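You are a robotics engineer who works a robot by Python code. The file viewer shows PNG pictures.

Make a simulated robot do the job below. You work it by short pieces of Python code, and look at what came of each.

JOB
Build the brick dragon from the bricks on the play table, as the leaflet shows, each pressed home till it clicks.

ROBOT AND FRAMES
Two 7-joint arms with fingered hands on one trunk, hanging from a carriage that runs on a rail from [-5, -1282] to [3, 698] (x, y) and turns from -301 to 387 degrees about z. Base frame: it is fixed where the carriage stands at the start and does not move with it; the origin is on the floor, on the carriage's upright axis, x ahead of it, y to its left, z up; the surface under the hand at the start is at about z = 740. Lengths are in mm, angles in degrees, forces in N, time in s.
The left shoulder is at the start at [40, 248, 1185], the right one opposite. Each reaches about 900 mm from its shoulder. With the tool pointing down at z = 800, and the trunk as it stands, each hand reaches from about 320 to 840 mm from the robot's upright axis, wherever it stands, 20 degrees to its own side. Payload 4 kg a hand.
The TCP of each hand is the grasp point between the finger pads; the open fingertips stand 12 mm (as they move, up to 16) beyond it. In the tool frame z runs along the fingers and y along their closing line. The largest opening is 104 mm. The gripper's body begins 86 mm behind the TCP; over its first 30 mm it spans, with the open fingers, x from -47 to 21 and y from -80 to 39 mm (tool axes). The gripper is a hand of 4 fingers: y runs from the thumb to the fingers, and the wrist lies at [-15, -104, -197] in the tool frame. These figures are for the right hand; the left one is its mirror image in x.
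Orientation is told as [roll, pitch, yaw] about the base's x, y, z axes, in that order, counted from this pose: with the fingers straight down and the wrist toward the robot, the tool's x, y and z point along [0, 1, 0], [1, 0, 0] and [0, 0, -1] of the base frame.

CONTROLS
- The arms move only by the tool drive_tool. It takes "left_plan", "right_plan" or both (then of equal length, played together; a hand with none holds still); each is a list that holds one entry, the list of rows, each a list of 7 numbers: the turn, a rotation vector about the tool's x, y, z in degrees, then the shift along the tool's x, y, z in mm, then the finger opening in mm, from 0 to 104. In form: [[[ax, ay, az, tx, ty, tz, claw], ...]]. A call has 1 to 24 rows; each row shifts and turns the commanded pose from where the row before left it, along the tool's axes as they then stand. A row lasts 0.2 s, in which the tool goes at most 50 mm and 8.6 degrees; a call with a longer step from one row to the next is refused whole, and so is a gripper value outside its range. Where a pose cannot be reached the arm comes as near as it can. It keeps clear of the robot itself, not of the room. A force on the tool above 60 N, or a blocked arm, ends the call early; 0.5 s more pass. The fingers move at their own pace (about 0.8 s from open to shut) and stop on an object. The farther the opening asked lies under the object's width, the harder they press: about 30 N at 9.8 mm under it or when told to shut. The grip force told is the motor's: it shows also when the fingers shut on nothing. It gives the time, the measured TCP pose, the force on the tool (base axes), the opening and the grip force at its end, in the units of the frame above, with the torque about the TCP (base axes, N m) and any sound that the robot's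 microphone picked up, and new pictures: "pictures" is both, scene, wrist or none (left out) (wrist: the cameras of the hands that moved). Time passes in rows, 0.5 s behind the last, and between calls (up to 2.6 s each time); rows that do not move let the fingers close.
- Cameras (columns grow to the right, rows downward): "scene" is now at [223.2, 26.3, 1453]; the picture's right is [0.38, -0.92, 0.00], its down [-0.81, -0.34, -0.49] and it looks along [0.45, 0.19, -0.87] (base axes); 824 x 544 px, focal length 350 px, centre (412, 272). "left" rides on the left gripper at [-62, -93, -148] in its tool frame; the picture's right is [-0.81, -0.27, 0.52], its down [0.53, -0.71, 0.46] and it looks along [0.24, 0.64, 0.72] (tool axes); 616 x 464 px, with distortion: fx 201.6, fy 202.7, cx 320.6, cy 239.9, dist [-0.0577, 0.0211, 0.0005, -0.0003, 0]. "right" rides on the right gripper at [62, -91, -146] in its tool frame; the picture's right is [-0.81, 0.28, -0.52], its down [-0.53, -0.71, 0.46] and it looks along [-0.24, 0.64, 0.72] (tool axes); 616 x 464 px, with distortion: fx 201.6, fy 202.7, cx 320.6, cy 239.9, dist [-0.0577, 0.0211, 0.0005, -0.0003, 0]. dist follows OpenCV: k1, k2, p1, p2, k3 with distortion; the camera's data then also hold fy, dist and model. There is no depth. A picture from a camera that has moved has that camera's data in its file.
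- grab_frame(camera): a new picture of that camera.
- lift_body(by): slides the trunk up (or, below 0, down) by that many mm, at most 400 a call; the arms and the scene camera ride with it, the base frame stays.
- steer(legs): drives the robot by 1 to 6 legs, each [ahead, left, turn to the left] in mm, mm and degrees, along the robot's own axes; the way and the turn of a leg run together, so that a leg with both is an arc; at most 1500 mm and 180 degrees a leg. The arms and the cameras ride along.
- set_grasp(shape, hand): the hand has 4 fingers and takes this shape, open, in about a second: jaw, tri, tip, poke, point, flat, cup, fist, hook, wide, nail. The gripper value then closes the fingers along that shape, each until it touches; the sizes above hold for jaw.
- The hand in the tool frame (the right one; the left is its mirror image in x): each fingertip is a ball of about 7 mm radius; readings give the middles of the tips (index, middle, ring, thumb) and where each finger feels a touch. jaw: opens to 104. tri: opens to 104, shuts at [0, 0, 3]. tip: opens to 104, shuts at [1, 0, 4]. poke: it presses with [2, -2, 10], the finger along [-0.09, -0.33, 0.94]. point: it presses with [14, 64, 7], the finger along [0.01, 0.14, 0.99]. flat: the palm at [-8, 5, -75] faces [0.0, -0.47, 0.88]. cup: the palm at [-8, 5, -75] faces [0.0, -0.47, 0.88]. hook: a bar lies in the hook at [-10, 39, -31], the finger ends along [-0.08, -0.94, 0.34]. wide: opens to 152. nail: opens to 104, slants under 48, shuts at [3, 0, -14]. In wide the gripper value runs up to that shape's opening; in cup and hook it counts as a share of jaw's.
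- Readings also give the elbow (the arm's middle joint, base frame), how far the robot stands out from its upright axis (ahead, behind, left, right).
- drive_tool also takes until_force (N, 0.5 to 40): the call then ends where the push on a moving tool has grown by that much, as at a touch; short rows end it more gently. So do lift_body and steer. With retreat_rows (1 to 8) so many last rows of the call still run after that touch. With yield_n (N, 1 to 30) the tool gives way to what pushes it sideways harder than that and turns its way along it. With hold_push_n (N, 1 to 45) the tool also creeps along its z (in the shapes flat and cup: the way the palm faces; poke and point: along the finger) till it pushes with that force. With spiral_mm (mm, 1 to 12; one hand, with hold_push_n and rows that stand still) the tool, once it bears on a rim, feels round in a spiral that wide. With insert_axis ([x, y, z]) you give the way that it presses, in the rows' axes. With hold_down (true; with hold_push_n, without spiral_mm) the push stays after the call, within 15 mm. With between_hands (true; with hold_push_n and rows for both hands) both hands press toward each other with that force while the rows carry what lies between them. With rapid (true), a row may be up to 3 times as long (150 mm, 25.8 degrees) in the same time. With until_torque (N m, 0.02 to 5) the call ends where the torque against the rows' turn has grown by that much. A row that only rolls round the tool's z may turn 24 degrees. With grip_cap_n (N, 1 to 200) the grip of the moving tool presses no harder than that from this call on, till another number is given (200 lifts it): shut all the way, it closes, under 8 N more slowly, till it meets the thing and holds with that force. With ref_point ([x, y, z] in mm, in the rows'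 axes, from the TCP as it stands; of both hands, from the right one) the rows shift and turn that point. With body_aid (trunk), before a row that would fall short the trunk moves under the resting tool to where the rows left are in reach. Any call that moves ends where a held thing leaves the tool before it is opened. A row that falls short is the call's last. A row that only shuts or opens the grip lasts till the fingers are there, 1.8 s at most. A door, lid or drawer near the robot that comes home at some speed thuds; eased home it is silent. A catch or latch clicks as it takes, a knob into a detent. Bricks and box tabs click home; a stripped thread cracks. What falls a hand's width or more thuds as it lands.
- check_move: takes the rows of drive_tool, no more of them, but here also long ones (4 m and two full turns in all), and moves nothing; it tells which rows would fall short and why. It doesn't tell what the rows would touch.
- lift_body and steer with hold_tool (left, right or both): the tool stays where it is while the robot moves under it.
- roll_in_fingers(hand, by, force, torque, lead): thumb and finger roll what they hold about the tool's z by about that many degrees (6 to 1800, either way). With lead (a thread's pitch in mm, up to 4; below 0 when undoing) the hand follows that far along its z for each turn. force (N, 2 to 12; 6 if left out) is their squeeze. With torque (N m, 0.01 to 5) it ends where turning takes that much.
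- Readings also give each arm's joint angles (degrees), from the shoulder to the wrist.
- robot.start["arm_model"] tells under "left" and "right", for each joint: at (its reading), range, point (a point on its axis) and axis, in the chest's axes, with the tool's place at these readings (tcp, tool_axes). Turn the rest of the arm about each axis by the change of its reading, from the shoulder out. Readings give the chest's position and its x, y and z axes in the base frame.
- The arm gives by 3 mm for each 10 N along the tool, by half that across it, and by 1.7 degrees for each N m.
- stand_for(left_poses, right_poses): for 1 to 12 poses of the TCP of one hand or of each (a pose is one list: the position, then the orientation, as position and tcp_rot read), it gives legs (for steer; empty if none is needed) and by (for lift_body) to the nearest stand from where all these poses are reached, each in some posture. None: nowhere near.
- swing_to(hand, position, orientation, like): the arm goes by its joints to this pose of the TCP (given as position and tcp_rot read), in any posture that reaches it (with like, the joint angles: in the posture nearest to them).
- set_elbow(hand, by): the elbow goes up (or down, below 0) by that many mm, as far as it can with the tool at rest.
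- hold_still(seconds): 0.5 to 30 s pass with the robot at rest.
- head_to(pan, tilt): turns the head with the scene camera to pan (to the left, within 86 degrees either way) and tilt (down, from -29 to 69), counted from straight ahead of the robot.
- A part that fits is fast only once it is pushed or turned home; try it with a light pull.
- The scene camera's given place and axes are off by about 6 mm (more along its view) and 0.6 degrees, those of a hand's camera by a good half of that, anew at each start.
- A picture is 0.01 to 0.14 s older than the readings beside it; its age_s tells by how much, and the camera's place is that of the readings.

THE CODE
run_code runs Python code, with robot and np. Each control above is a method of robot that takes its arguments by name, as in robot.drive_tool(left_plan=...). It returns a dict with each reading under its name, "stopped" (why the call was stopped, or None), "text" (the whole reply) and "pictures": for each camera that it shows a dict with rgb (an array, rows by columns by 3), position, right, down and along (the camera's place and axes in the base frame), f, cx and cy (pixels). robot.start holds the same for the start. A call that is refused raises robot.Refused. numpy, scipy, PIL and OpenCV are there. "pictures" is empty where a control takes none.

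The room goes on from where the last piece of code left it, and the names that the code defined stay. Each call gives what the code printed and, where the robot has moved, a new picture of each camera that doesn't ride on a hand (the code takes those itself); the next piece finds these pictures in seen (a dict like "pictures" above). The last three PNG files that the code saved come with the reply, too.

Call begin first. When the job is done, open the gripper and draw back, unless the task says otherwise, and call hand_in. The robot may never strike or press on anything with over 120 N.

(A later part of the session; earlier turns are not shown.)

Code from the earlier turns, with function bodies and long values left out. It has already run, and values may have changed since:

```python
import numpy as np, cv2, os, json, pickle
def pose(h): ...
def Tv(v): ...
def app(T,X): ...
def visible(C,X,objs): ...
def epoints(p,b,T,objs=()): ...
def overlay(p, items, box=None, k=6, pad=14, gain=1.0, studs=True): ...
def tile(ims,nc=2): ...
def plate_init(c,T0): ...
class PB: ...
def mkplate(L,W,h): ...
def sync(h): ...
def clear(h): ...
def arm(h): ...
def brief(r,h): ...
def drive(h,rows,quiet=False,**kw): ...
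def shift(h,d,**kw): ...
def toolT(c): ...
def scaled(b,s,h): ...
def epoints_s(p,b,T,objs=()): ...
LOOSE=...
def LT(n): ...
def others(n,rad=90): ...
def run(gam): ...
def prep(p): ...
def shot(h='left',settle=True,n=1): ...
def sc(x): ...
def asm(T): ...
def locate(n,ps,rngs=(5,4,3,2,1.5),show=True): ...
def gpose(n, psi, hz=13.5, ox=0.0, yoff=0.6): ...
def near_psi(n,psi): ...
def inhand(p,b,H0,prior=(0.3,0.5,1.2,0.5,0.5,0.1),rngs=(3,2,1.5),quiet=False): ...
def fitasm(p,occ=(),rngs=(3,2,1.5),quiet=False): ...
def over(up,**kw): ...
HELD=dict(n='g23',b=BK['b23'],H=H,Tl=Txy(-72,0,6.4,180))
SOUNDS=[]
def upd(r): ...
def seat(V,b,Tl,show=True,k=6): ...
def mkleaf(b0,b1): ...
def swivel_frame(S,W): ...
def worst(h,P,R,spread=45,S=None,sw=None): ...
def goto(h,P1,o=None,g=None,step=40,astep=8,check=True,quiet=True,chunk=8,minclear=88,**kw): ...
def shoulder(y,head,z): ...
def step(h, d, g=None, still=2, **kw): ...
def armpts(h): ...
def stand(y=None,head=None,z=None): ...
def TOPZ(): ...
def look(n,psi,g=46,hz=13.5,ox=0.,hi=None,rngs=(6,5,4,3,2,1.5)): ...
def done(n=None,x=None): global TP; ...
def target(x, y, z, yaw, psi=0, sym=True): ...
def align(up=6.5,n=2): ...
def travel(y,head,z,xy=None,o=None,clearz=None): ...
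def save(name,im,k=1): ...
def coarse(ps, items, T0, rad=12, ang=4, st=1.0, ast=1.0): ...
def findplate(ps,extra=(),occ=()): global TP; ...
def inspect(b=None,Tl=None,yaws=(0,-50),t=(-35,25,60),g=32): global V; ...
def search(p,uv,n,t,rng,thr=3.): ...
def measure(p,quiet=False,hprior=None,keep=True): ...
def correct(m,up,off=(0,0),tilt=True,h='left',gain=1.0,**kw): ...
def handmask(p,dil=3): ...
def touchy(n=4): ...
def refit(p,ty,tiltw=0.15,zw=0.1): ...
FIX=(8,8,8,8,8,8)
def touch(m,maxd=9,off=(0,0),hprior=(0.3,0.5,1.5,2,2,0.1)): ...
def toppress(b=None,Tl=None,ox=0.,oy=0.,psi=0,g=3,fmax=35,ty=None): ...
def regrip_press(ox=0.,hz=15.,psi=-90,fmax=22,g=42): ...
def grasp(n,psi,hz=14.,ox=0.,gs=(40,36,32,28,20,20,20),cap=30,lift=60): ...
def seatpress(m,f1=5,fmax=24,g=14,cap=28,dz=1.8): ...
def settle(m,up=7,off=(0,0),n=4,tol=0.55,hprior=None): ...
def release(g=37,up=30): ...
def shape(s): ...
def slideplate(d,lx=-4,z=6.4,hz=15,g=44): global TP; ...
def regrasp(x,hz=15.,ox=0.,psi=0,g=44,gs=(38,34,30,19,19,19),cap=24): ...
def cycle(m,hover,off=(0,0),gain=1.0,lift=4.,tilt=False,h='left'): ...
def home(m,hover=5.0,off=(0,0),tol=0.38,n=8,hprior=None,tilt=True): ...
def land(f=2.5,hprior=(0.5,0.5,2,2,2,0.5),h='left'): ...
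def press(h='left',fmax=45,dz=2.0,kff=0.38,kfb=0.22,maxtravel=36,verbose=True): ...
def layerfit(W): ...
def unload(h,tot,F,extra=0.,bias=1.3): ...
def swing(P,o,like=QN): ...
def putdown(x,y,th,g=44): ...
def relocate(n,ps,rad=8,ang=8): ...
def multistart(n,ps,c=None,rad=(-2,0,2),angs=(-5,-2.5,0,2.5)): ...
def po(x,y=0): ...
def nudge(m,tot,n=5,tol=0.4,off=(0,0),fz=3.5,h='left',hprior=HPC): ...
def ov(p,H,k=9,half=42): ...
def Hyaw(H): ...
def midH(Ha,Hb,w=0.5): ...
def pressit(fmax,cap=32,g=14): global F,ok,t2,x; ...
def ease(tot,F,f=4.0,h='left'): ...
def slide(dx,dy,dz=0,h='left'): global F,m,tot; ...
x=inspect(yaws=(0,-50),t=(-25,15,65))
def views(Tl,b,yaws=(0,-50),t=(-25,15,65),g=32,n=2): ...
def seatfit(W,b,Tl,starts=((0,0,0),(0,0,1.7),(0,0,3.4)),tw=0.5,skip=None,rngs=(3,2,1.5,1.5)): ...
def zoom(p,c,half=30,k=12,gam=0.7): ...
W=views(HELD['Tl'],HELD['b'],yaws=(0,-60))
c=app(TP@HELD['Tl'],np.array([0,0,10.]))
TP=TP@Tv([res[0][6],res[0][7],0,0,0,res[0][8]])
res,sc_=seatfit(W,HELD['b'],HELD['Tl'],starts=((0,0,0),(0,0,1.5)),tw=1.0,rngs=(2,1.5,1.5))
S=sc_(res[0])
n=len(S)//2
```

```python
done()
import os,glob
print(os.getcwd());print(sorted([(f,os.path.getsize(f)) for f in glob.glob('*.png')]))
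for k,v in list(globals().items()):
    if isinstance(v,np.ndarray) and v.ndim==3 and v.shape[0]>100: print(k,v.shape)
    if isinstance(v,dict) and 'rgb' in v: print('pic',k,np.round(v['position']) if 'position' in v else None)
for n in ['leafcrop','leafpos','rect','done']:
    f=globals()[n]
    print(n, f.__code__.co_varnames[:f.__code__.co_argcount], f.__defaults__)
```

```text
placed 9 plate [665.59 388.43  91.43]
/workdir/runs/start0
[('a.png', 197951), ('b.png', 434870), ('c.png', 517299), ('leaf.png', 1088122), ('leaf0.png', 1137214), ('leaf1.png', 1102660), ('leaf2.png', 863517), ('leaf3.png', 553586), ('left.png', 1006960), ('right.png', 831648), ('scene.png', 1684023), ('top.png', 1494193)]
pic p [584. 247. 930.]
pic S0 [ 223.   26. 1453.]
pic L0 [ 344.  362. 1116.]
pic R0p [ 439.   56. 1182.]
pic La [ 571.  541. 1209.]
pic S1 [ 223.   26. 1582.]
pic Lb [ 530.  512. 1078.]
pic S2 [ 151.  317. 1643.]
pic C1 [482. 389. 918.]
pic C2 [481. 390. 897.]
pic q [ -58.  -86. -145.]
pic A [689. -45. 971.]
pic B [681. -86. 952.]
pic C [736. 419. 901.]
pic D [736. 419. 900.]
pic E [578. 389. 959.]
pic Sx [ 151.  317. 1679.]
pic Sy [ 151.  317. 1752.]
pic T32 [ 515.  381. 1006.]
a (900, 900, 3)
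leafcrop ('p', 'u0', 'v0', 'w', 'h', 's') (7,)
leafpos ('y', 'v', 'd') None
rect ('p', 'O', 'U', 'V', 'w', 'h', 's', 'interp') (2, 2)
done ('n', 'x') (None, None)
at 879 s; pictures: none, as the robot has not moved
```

View /workdir/runs/start0/leaf.png

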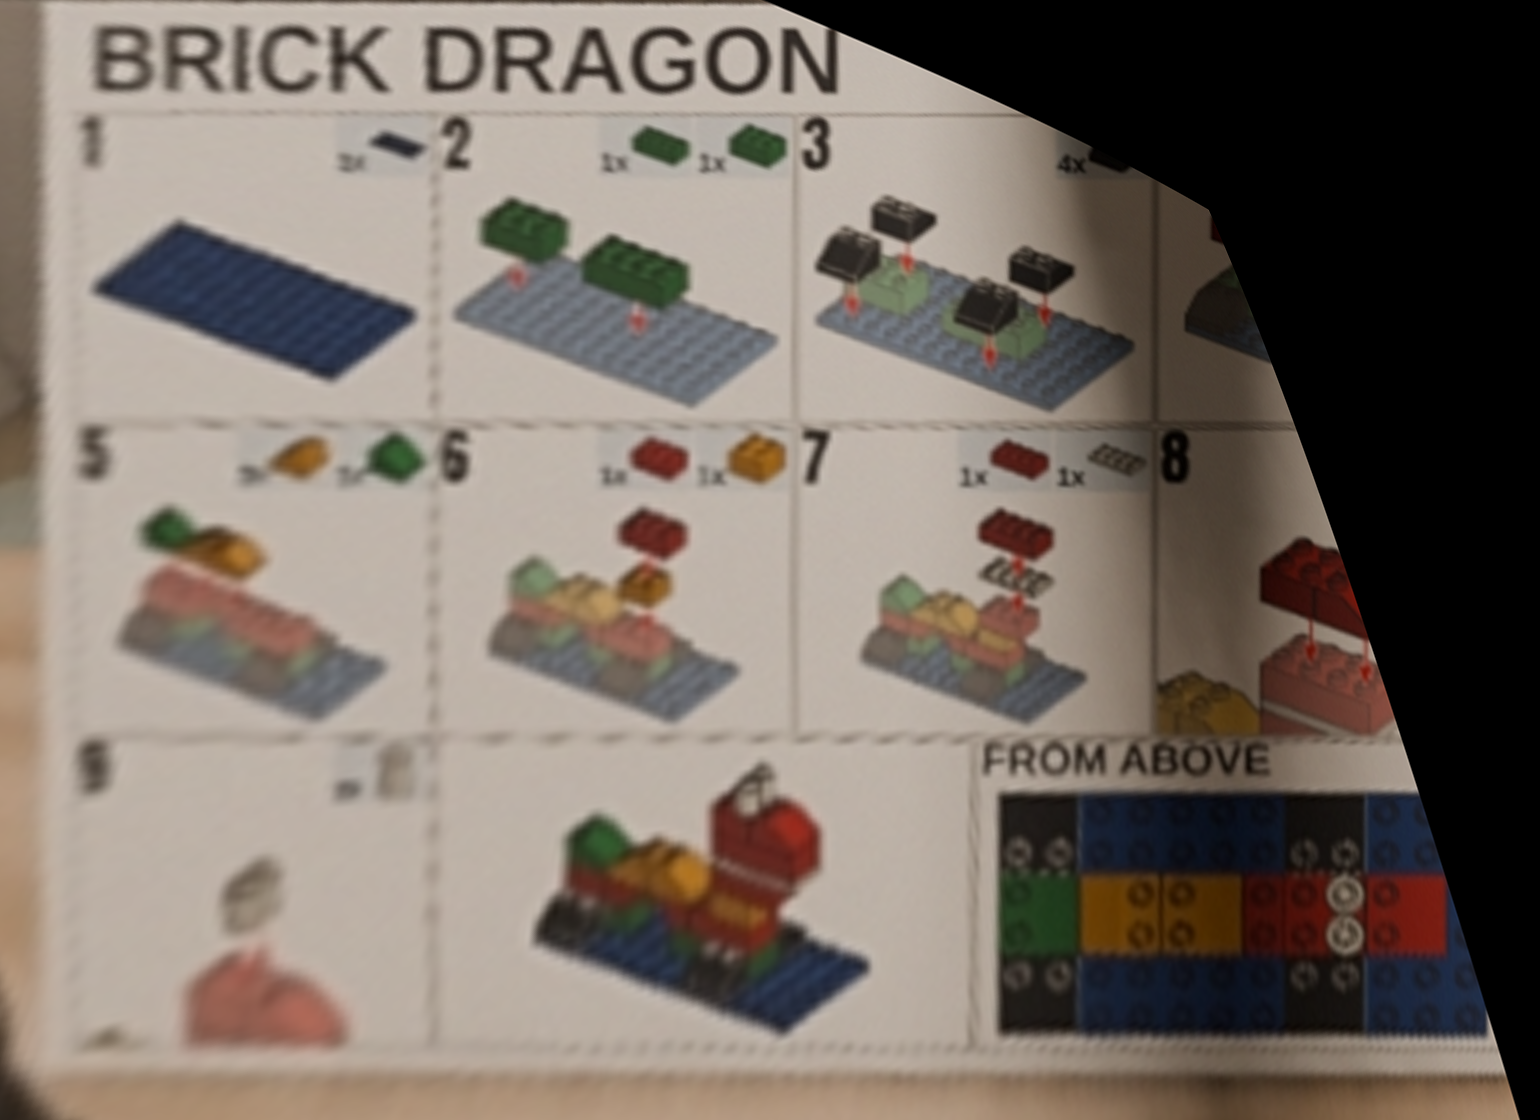

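View /workdir/runs/start0/leaf1.png

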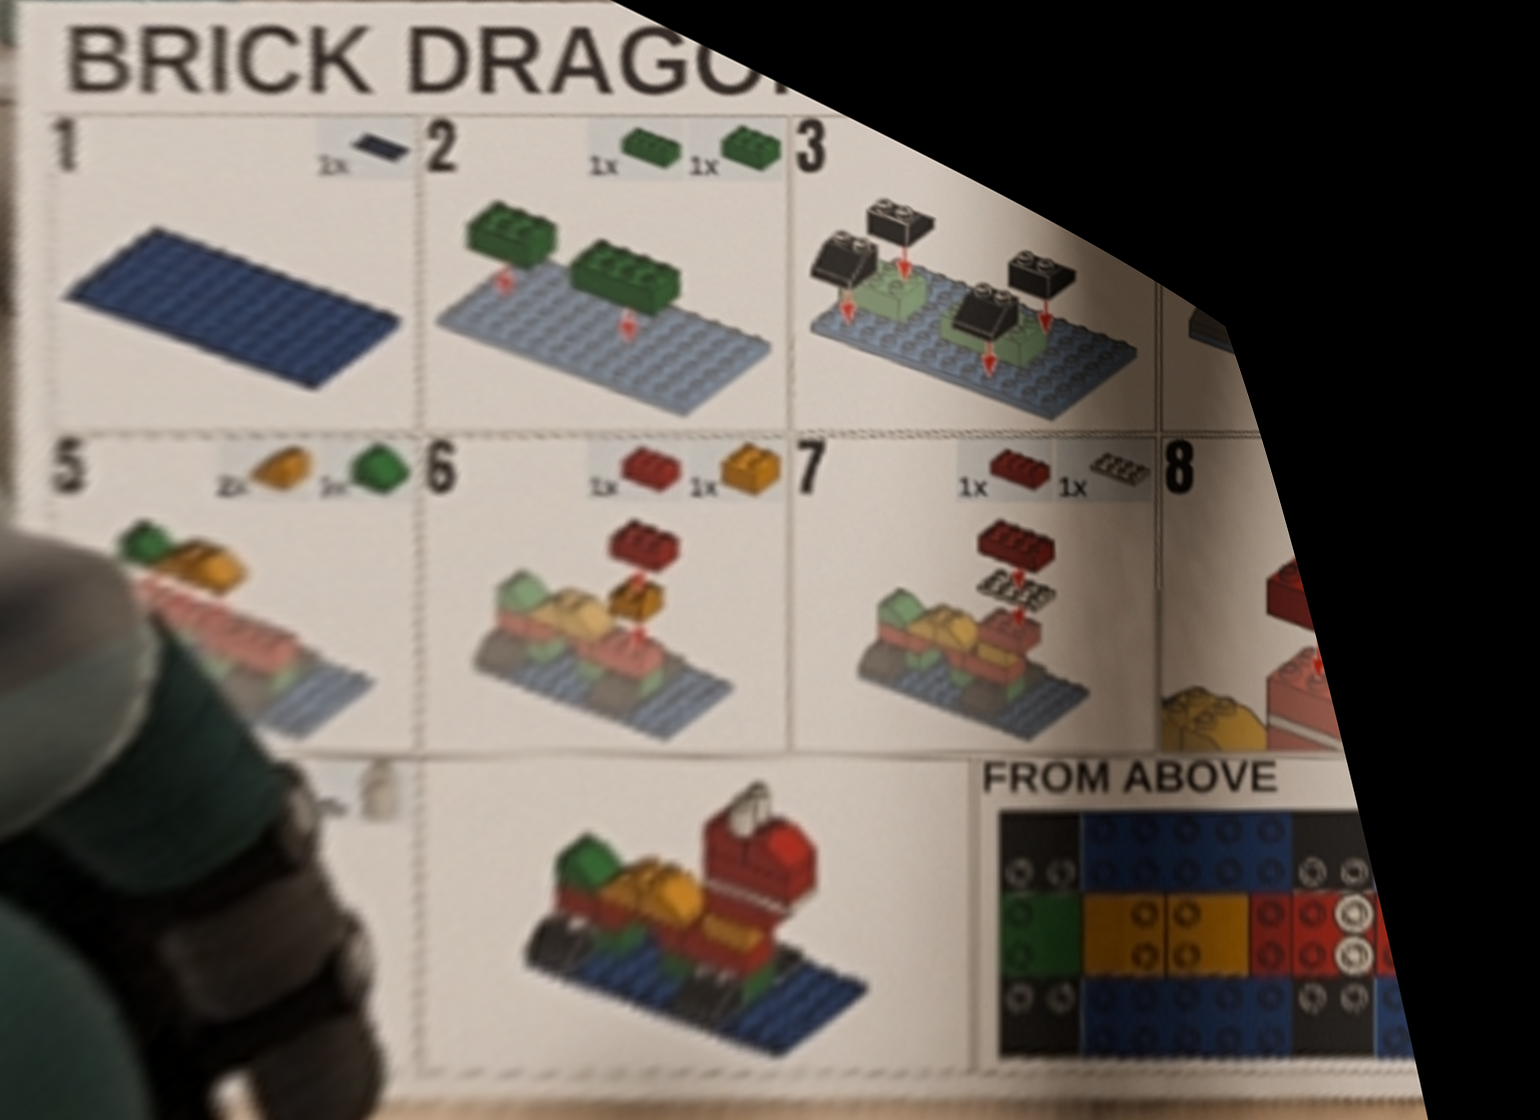

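View /workdir/runs/start0/leaf2.png

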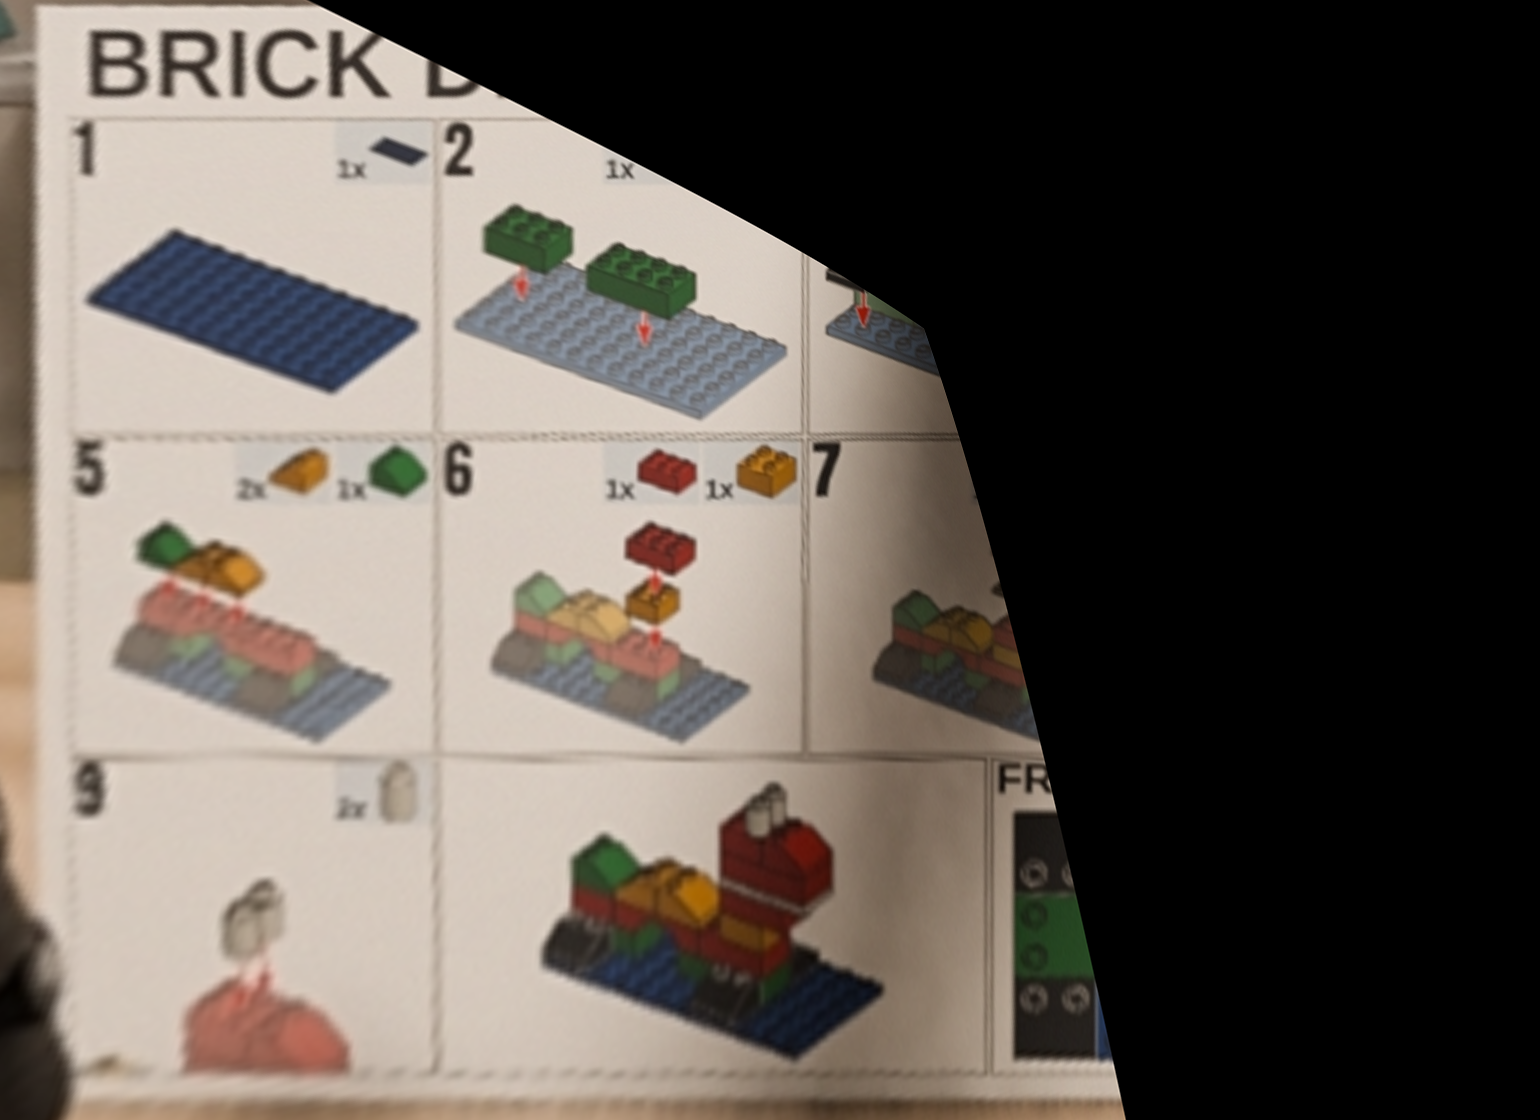

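View /workdir/runs/start0/leaf3.png

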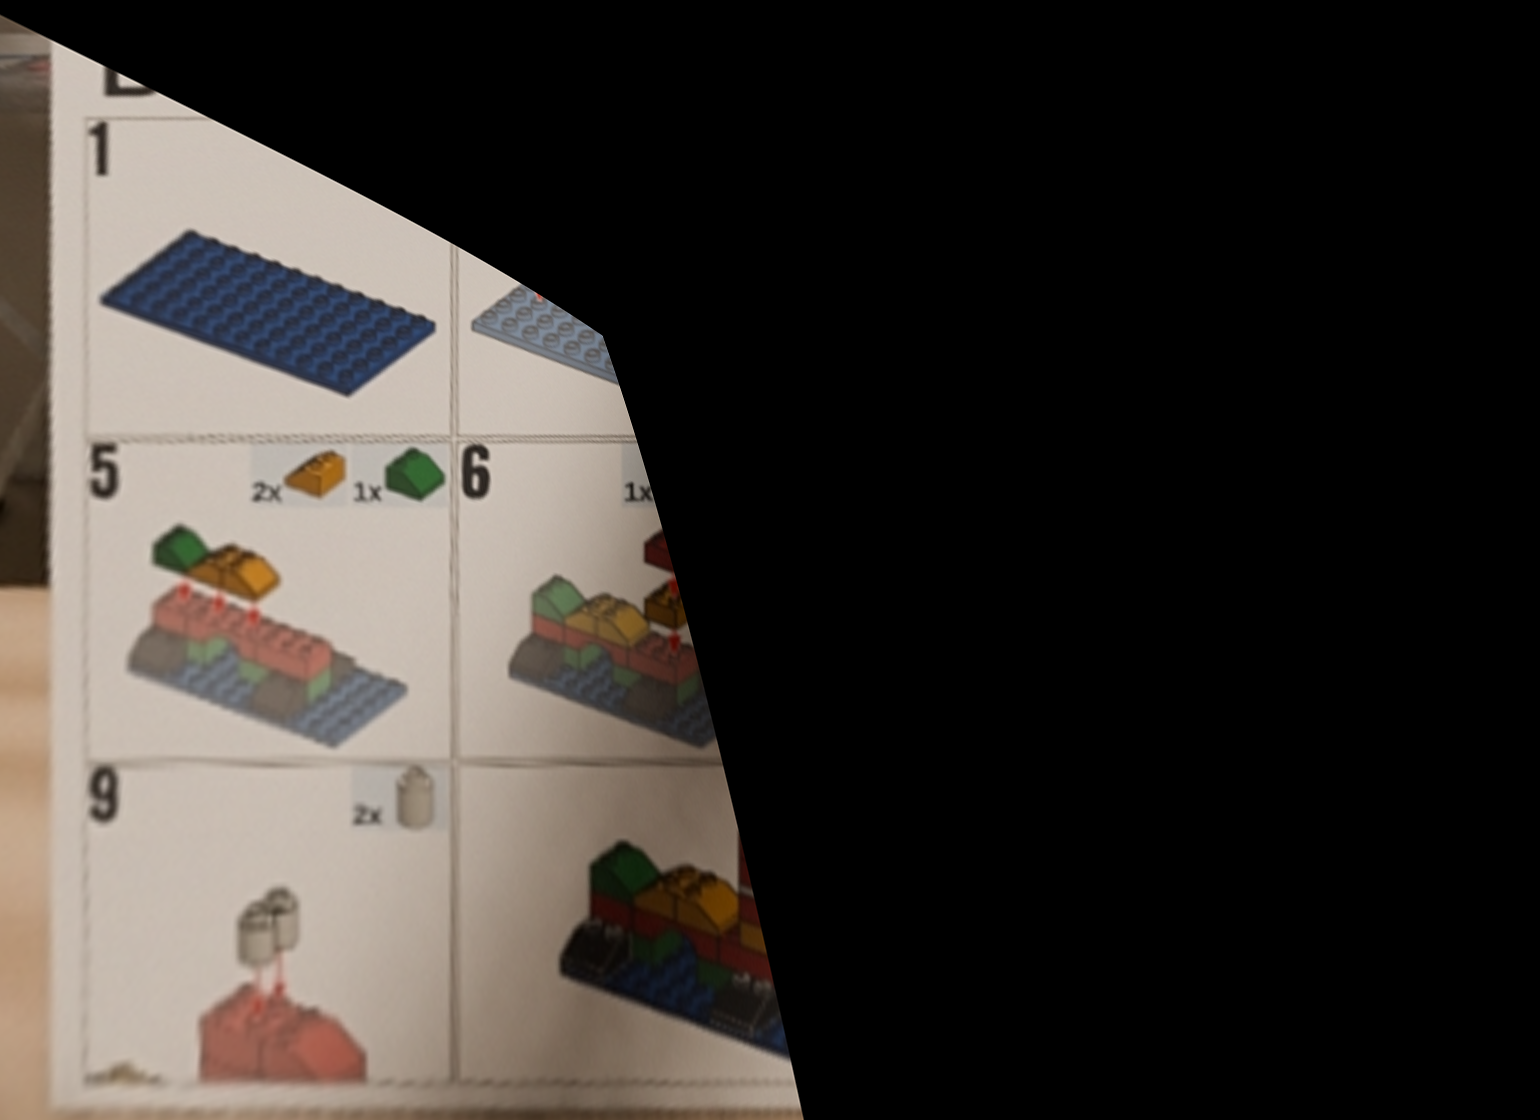

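View /workdir/runs/start0/leaf0.png

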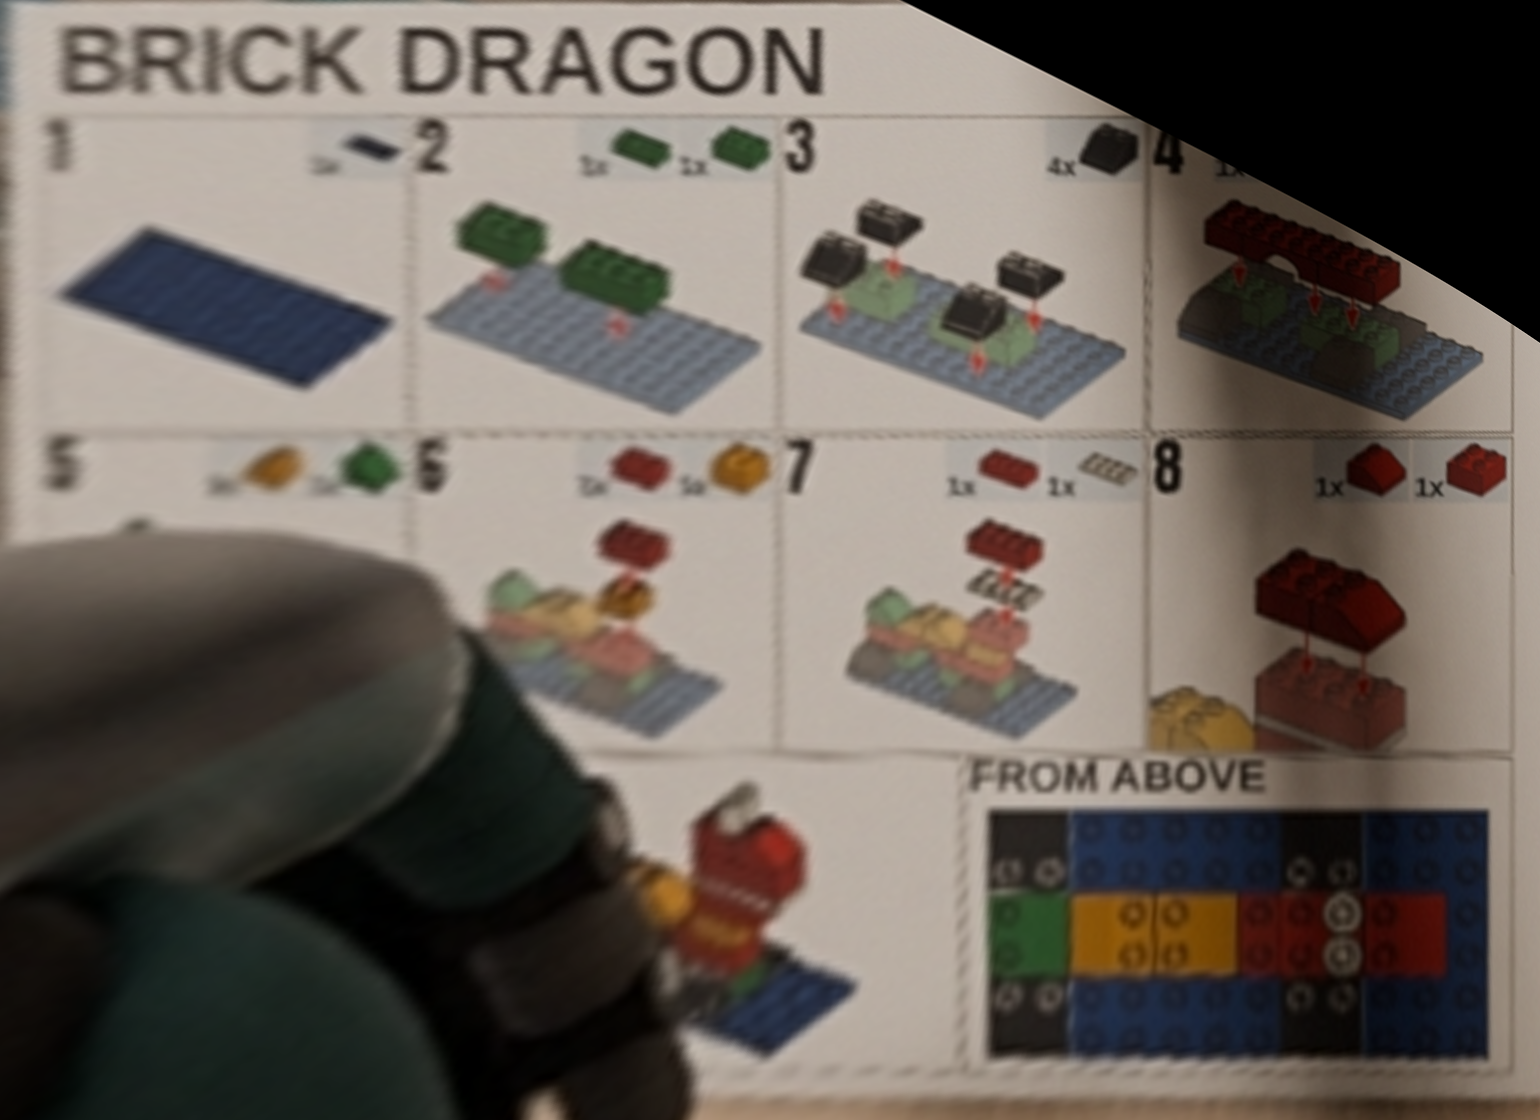

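```python
travel(300,-70,1520,xy=(600,420),o=[0,0,30])
shape('tip'); arm('left')
ims=look('gs',83,g=46,hz=15,ox=-1.5)
save('a.png',tile(ims)); print(LOOSE['gs'],pose('left'))
```

```text
stand [-1.0, 308.7, -71.8] 1518.6 leaflet 259
  q [-30.5, 22.0, 15.3, 102.1, -10.4, -80.5, 99.7] elbow [ 332.  509. 1248.] leaflet 259 span 473
  q [-43.2, 9.0, 20.6, 87.3, -2.7, -77.3, 141.2] elbow [ 245.  555. 1267.] leaflet 113 span 532
locate gs [495.3 490.4 173.6] moved [-0.4 -0.9  0.2] {'n': 115, 'med': 0.08, 'inl': 0.99, 'sd': array([0.1 , 0.13, 0.45])}
['slope', np.float64(495.3497881445844), np.float64(490.3569952318742), np.float64(173.60430088200826)] (array([463. , 491.1, 826. ]), array([[-0.99,  0.11,  0.  ],
       [ 0.11,  0.99,  0.  ],
       [-0.  ,  0.  , -1.  ]]))
at 890 s; pictures: scene, a.png
```

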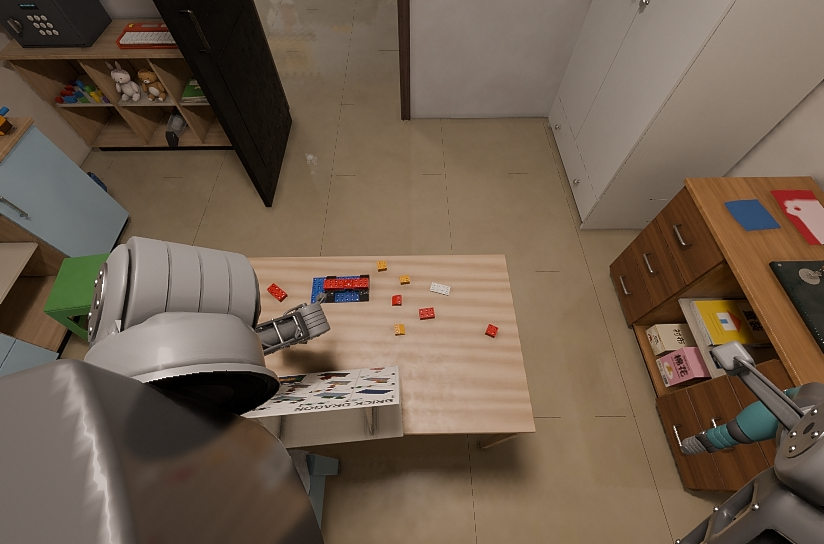

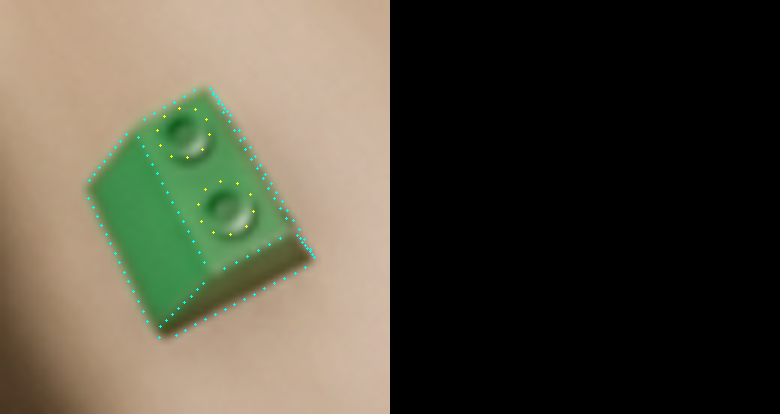

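```python
grasp('gs',83,hz=15.0,ox=-1.5,gs=(40,36,32,28,19,19,19),cap=13)
arm('left')
```

```text
locate gs [495.5 491.3 173.9] moved [0.2 1.  0.3] {'n': 84, 'med': 0.12, 'inl': 0.94, 'sd': array([0.11, 0.21, 0.6 ])}
locate gs [496.6 490.6 174. ] moved [ 1.1 -0.7  0.1] {'n': 74, 'med': 0.11, 'inl': 0.95, 'sd': array([0.1 , 0.2 , 0.53])}
  before closing, off [ 0.86 -2.44  0.65]
locate gs [496.2 490.6 174. ] moved [-0.5 -0.1 -0. ] {'n': 71, 'med': 0.09, 'inl': 0.96, 'sd': array([0.1 , 0.2 , 0.54])}
  before closing, off [-0.2  -0.73 -1.06]
locate gs [496.3 490.4 173.4] moved [ 0.1 -0.1 -0.7] {'n': 68, 'med': 0.11, 'inl': 0.94, 'sd': array([0.1 , 0.25, 0.57])}
  in hand [ 1.4   0.02 19.73] w 29.6 gf 13.2 [[-0.4, 15.9, 4.0], None, None, [-0.8, -15.2, 2.0]]
refit [ 1.63  0.18 20.21] [ 0.23 -0.16 -0.48  0.45 -0.27  0.52] 0.14 0.98
  tips [ -0.4  21.1   4.   -0.9 -19.6   2.1]
  q [-40.5, 13.6, 20.9, 82.1, 1.7, -76.2, 140.0] elbow [ 274.  548. 1263.] leaflet 139 span 551
at 902 s; pictures: scene, a.png
```

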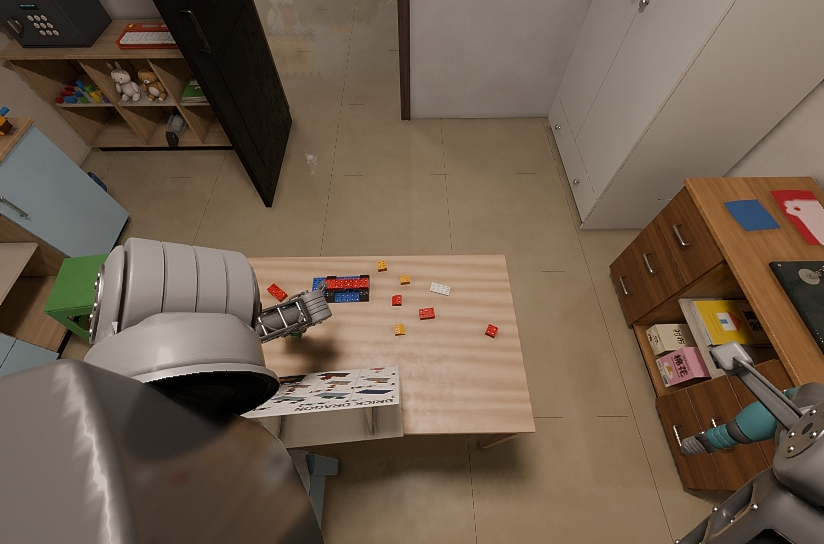

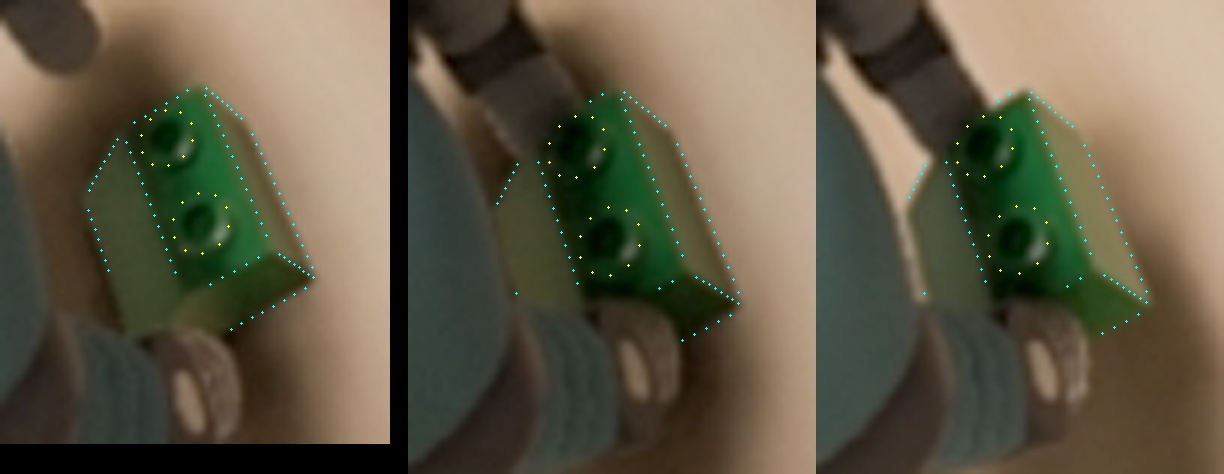

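```python
goto('left',[560,470,860],[0,0,60])
travel(450,-70,1450,xy=(630,200),o=[0,0,5])
arm('left')
target(-80,0,44.8,0,psi=2,sym=False)
over(45); arm('left')
p=shot(n=2)
findplate([p],occ=[(HELD['b'],p['T']@HELD['H'])])
m=measure(p)
save('a.png',m['im'])
print(np.round(HELD['H'],2),np.round(m['H'],2))
```

```text
stand [1.6, 451.1, -71.8] 1452.4 leaflet 270
  q [-29.8, 43.4, 0.7, 97.9, 0.5, -66.8, 98.9] elbow [ 435.  648. 1233.] leaflet 271 span 491
hand at seat [ 0.07 -0.11  1.44]
  q [-18.8, 42.9, -4.1, 84.8, 1.6, -59.6, 92.7] elbow [ 444.  606. 1216.] leaflet 291 span 541
plate moved [-0.35 -0.5   0.11] now [666.09 388.09  91.54] 0.3 0.73
in hand change [-0.03  0.32 -0.04  0.04 -0.18 -0.29] 67 0.11 0.97
plate [-0.17  0.12  0.29  0.1   0.1  -0.02] 692 0.28 0.73 [0.14 0.1  0.25 0.1  0.09 0.07]
brick from its seat (own axes) [ 1.69  0.71 42.76  0.06 -0.23 -0.33] tips x [-0.3 -0.1]
[[ 1.    0.    0.    1.63]
 [ 0.   -1.    0.    0.18]
 [ 0.   -0.   -1.   20.21]
 [ 0.    0.    0.    1.  ]] [[ 1.    0.01 -0.    1.59]
 [ 0.01 -1.    0.   -0.14]
 [-0.   -0.   -1.   20.25]
 [ 0.    0.    0.    1.  ]]
at 911 s; pictures: scene, a.png
```

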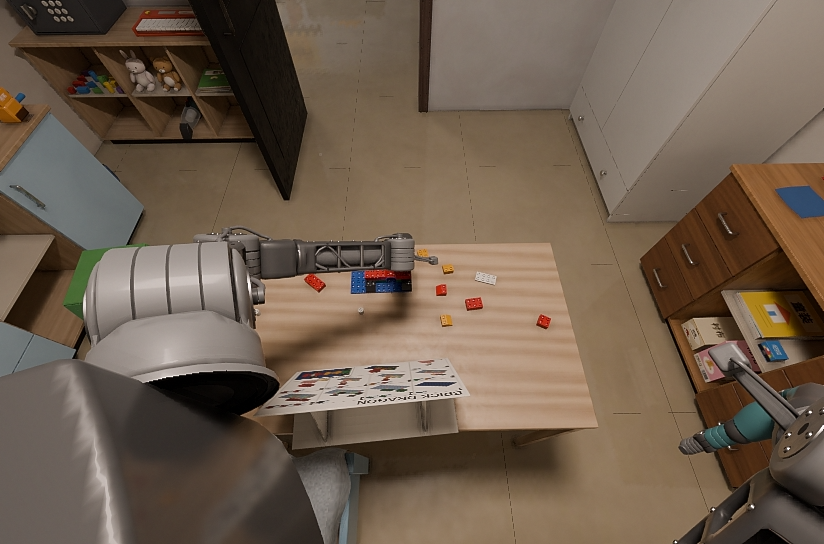

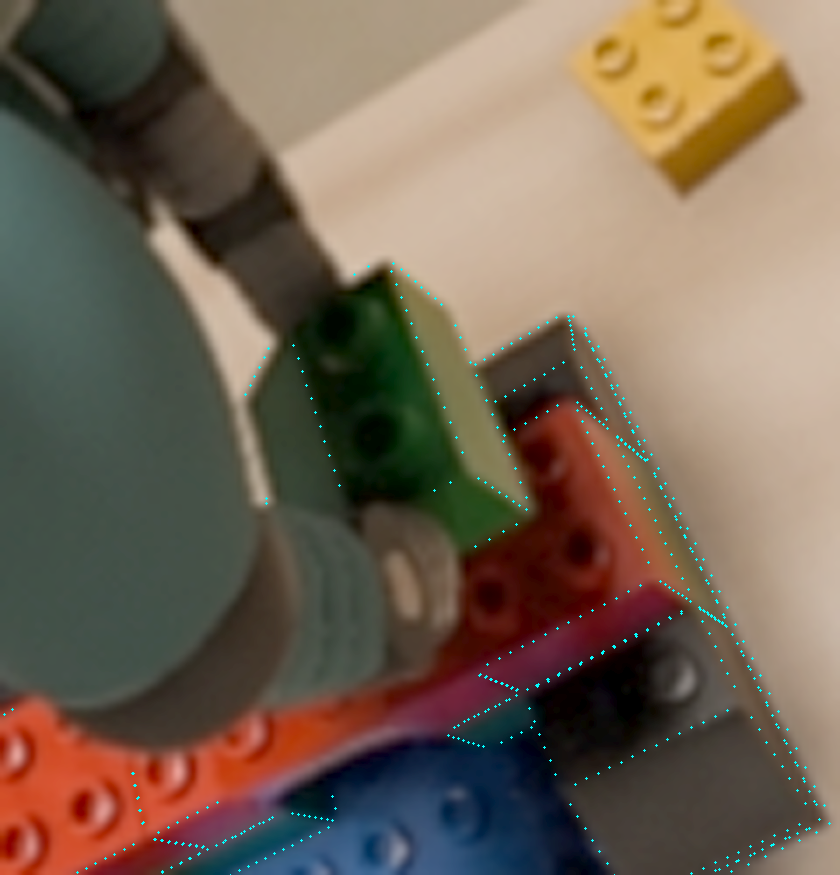

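```python
HELD['H']=midH(HELD['H'],m['H'])
m=measure(p,hprior=FIX,quiet=True)
correct(m,22); m=measure(shot(),hprior=FIX,quiet=True)
correct(m,9,step=6); m=measure(shot(),hprior=FIX,quiet=True)
m=home(m,hover=5.5)
m1=measure(m['p'])
m,tot,F=land(hprior=(1,1,3,2,1,1))
m,tot,F=nudge(m,tot,hprior=(1,1,3,2,1,1),n=3)
print(F)
```

```text
brick from its seat (own axes) [ 1.71  0.56 42.77  0.03 -0.14 -0.2 ] tips x [-0.3 -0.1]
brick from its seat (own axes) [-0.87 -0.01 22.02  0.04 -0.09 -0.17] tips x [-0.3 -0.7]
brick from its seat (own axes) [ 0.39 -0.53  9.76  0.07 -0.11  0.31] tips x [-0.3 -0.7]
brick from its seat (own axes) [-1.07 -0.69  6.71  0.07 -0.09  0.33] tips x [-0.3 -0.7]
brick from its seat (own axes) [-0.59  0.33  5.96  0.1  -0.03  0.34] tips x [-0.3 -0.7]
brick from its seat (own axes) [ 0.6   0.4   5.25  0.09 -0.07  0.27] tips x [-0.3 -0.7]
brick from its seat (own axes) [-0.56  0.43  5.56  0.1  -0.11  0.3 ] tips x [-0.3 -2.2]
brick from its seat (own axes) [ 0.05  0.32  5.88  0.07 -0.1   0.31] tips x [-0.3 -1.4]
in hand change [-0.57  0.07 -0.06  0.1   0.16  1.96] 69 0.25 0.86
plate [-0.07  0.52  0.19  0.07 -0.02 -0.11] 632 0.28 0.71 [0.14 0.1  0.22 0.1  0.09 0.07]
brick from its seat (own axes) [-0.42  0.4   5.85  0.17  0.08  2.26] tips x [-0.3 -1.4]
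  landed after -4.0 [-1.3  0.3  4.4]
in hand change [ 0.27  0.1   0.    0.01 -0.51  0.14] 60 0.21 0.92
plate [-0.63  0.13 -0.21  0.06 -0.01 -0.25] 640 0.29 0.74 [0.14 0.1  0.22 0.1  0.09 0.07]
brick from its seat (own axes) [ 0.64 -0.63  2.21  0.11 -0.48  0.56] tips x [-1.3  0.2]
brick from its seat (own axes) [ 0.52 -0.44  2.34  0.09 -0.55  0.63] tips x [-1.3  0.2]
    F [-0.   0.2  1.8] plate [-0.61  0.1  -0.27]
brick from its seat (own axes) [ 0.43 -0.34  2.3   0.07 -0.52  0.65] tips x [-1.3  0.2]
    F [ 0.4 -0.1  2.5] plate [-0.64  0.09 -0.27]
brick from its seat (own axes) [-0.18 -0.23  1.87  0.02  0.36  0.5 ] tips x [-1.3  0.2]
    F [0.4 1.1 4.8] plate [-0.83  0.38 -0.26]
[0.44 1.09 4.84]
at 931 s; pictures: scene, b.png
```

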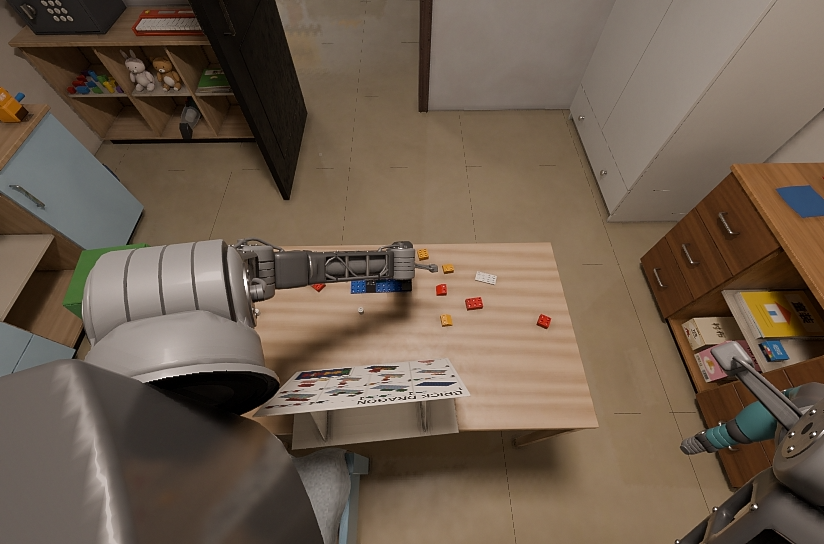

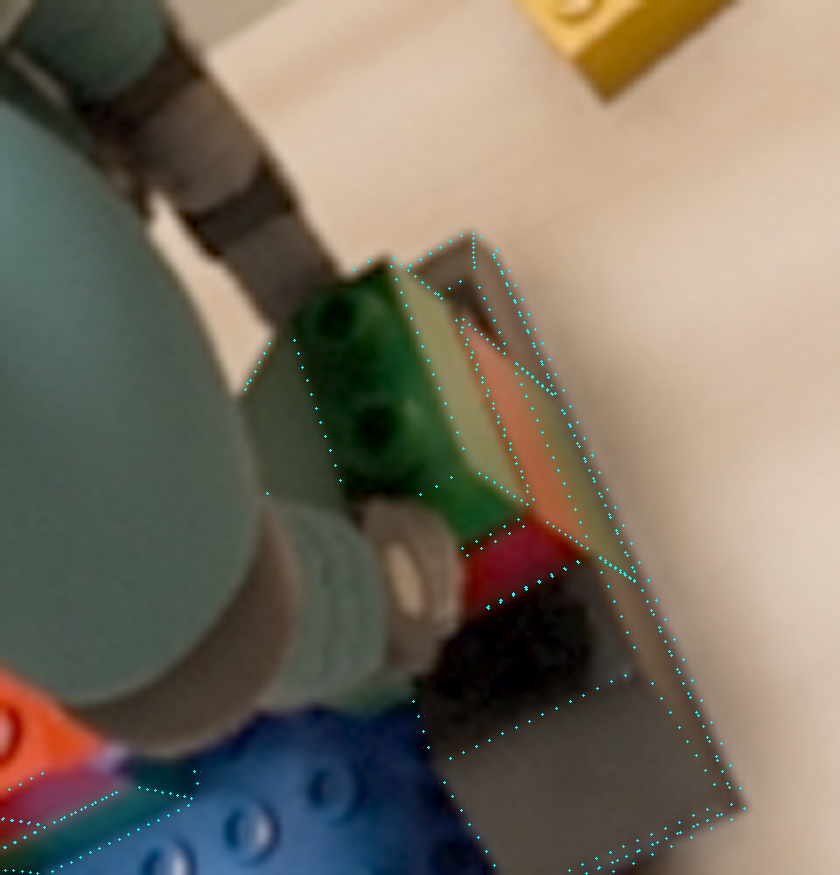

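```python
pressit(22,cap=28)
```

```text
** SOUND 934.1 heard: click
  press 8/-1.9(-1,1) 9/-2.1(-0,0) 9/-3.3(0,-0) 14/-4.6(-1,2)
  CLICK cmd [-2.9  1.5 -8. ] P [667.8, 306.8, 802.6] M [-0.02, 0.09, 0.0] touch [[-0.2, 15.6, 3.3], None, None, [-0.3, -15.9, 3.2]]
  unload 7(0,2) 2(-0,0) moved [ 0.5 -0.7  0.9]
  open: F [-0.3, -0.9, -0.2] None
plate moved [-0.24  0.97  0.14] now [665.13 387.83  91.68] 0.45 0.62
seat [ 0.15 -0.75  0.23 -1.29  0.07  0.42] sd [0.2  0.26 0.48 0.68 0.74 0.45] plate [-0.26  0.13 -0.16] 0.28 0.71
at 942 s; pictures: scene, a.png
```

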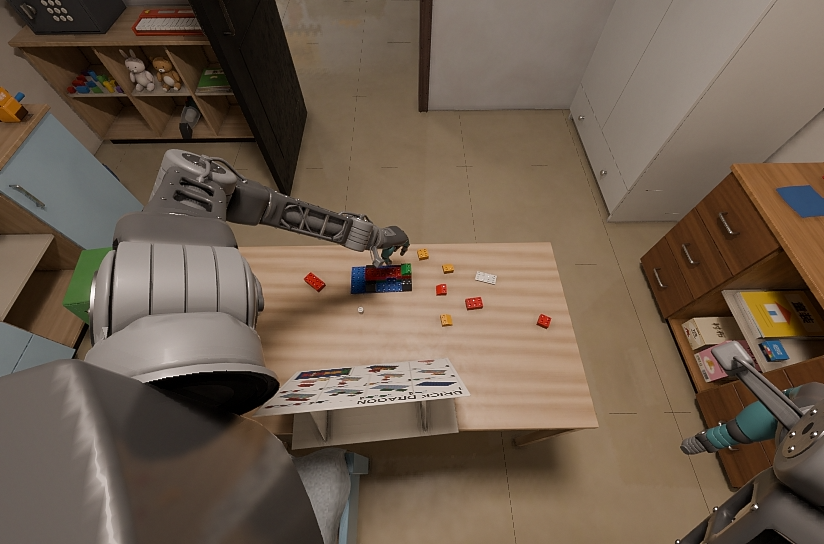

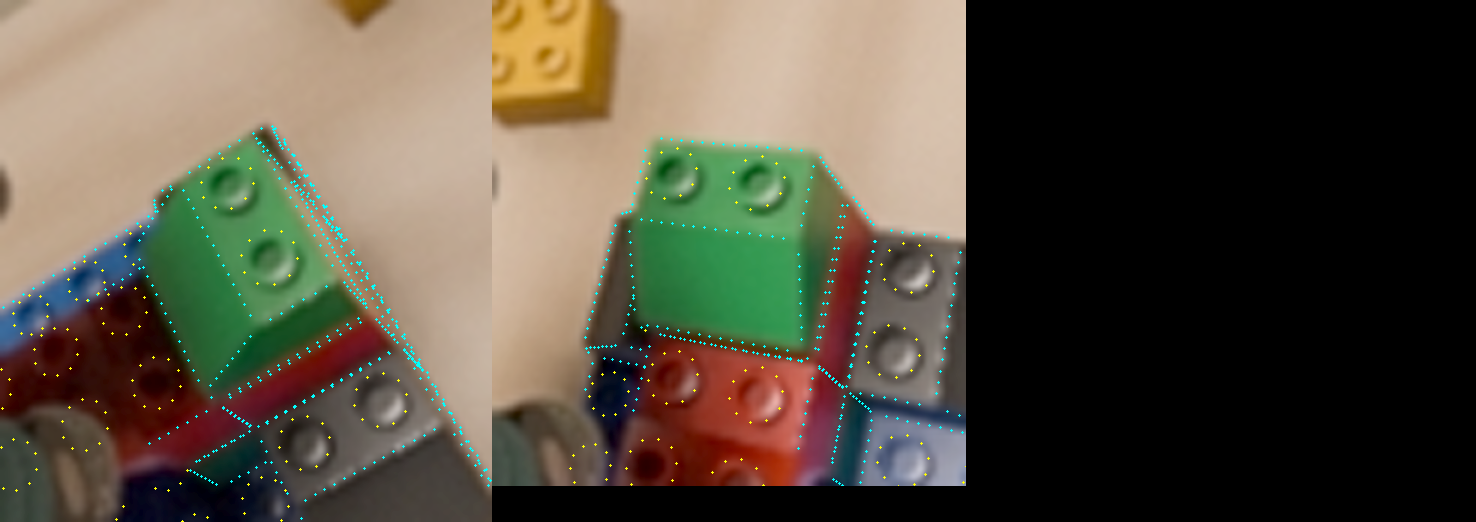

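```python
done(x=x)
travel(330,-70,1430,xy=(680,300),o=[0,0,-70]); arm('left')
ims=look('ya',-82,g=46,hz=15,ox=-1.5)
save('b.png',tile(ims)); print(LOOSE['ya'],pose('left'))
```

```text
placed 10 plate [665.   387.57  91.52]
stand [-2.1, 331.7, -71.8] 1431.5 leaflet 314
  q [-25.7, 83.7, -27.4, 85.6, 16.4, 0.6, 69.3] elbow [ 555.  469. 1375.] leaflet 314 span 538
  q [10.8, 67.3, -58.3, 50.6, -11.7, 25.4, 81.2] elbow [ 538.  421. 1288.] leaflet 340 span 638
locate ya [698.9 174.4   8.1] moved [-0.3  0.8 -0. ] {'n': 115, 'med': 0.08, 'inl': 1.0, 'sd': array([0.1 , 0.13, 0.46])}
['slope', np.float64(698.8788625729367), np.float64(174.44704356268912), np.float64(8.106690999868775)] (array([733.8, 184.8, 828.2]), array([[ 0.99,  0.14,  0.  ],
       [ 0.14, -0.99,  0.  ],
       [ 0.  ,  0.  , -1.  ]]))
at 950 s; pictures: scene, b.png
```

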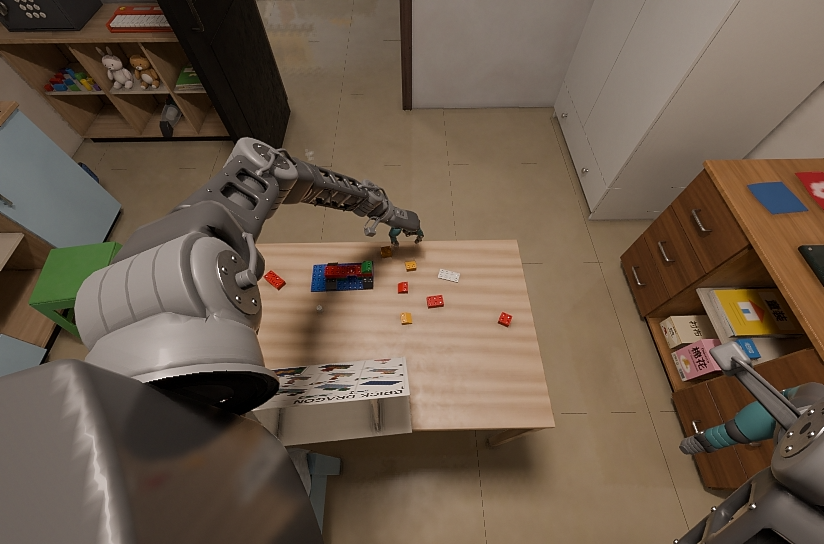

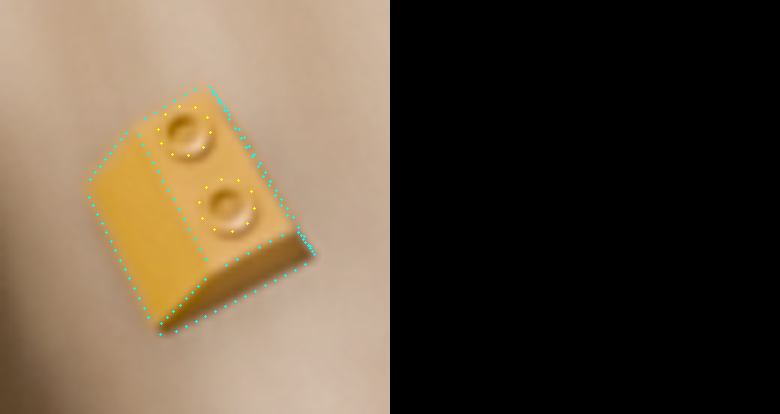

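```python
grasp('ya',-82,hz=15.0,ox=-1.5,gs=(40,36,32,28,19,19,19),cap=13)
arm('left')
```

```text
locate ya [698.2 174.5   7.9] moved [-0.7  0.1 -0.2] {'n': 87, 'med': 0.13, 'inl': 0.83, 'sd': array([0.12, 0.21, 0.62])}
locate ya [697.8 174.5   8.2] moved [-0.3 -0.   0.2] {'n': 65, 'med': 0.15, 'inl': 0.83, 'sd': array([0.13, 0.24, 0.61])}
  before closing, off [-0.35  2.66  0.62]
locate ya [698.5 174.3   8.2] moved [ 0.7 -0.2 -0. ] {'n': 63, 'med': 0.11, 'inl': 0.86, 'sd': array([0.12, 0.22, 0.58])}
  before closing, off [-0.48  0.59  0.82]
locate ya [698.6 175.1   8.1] moved [ 0.1  0.7 -0.1] {'n': 58, 'med': 0.14, 'inl': 0.84, 'sd': array([0.13, 0.27, 0.61])}
  in hand [ 1.37 -0.66 17.76] w 28.3 gf 13.1 [[0.1, 15.0, 3.7], None, None, [0.4, -15.7, 2.2]]
refit [ 1.61 -0.53 18.04] [ 0.24 -0.14 -0.27  0.22 -0.21 -0.02] 0.11 0.96
  tips [  0.   20.1   3.9  -0.5 -20.4   2.6]
  q [7.9, 68.1, -57.4, 58.3, -10.0, 18.9, 80.2] elbow [ 537.  429. 1290.] leaflet 303 span 621
at 960 s; pictures: scene, a.png
```

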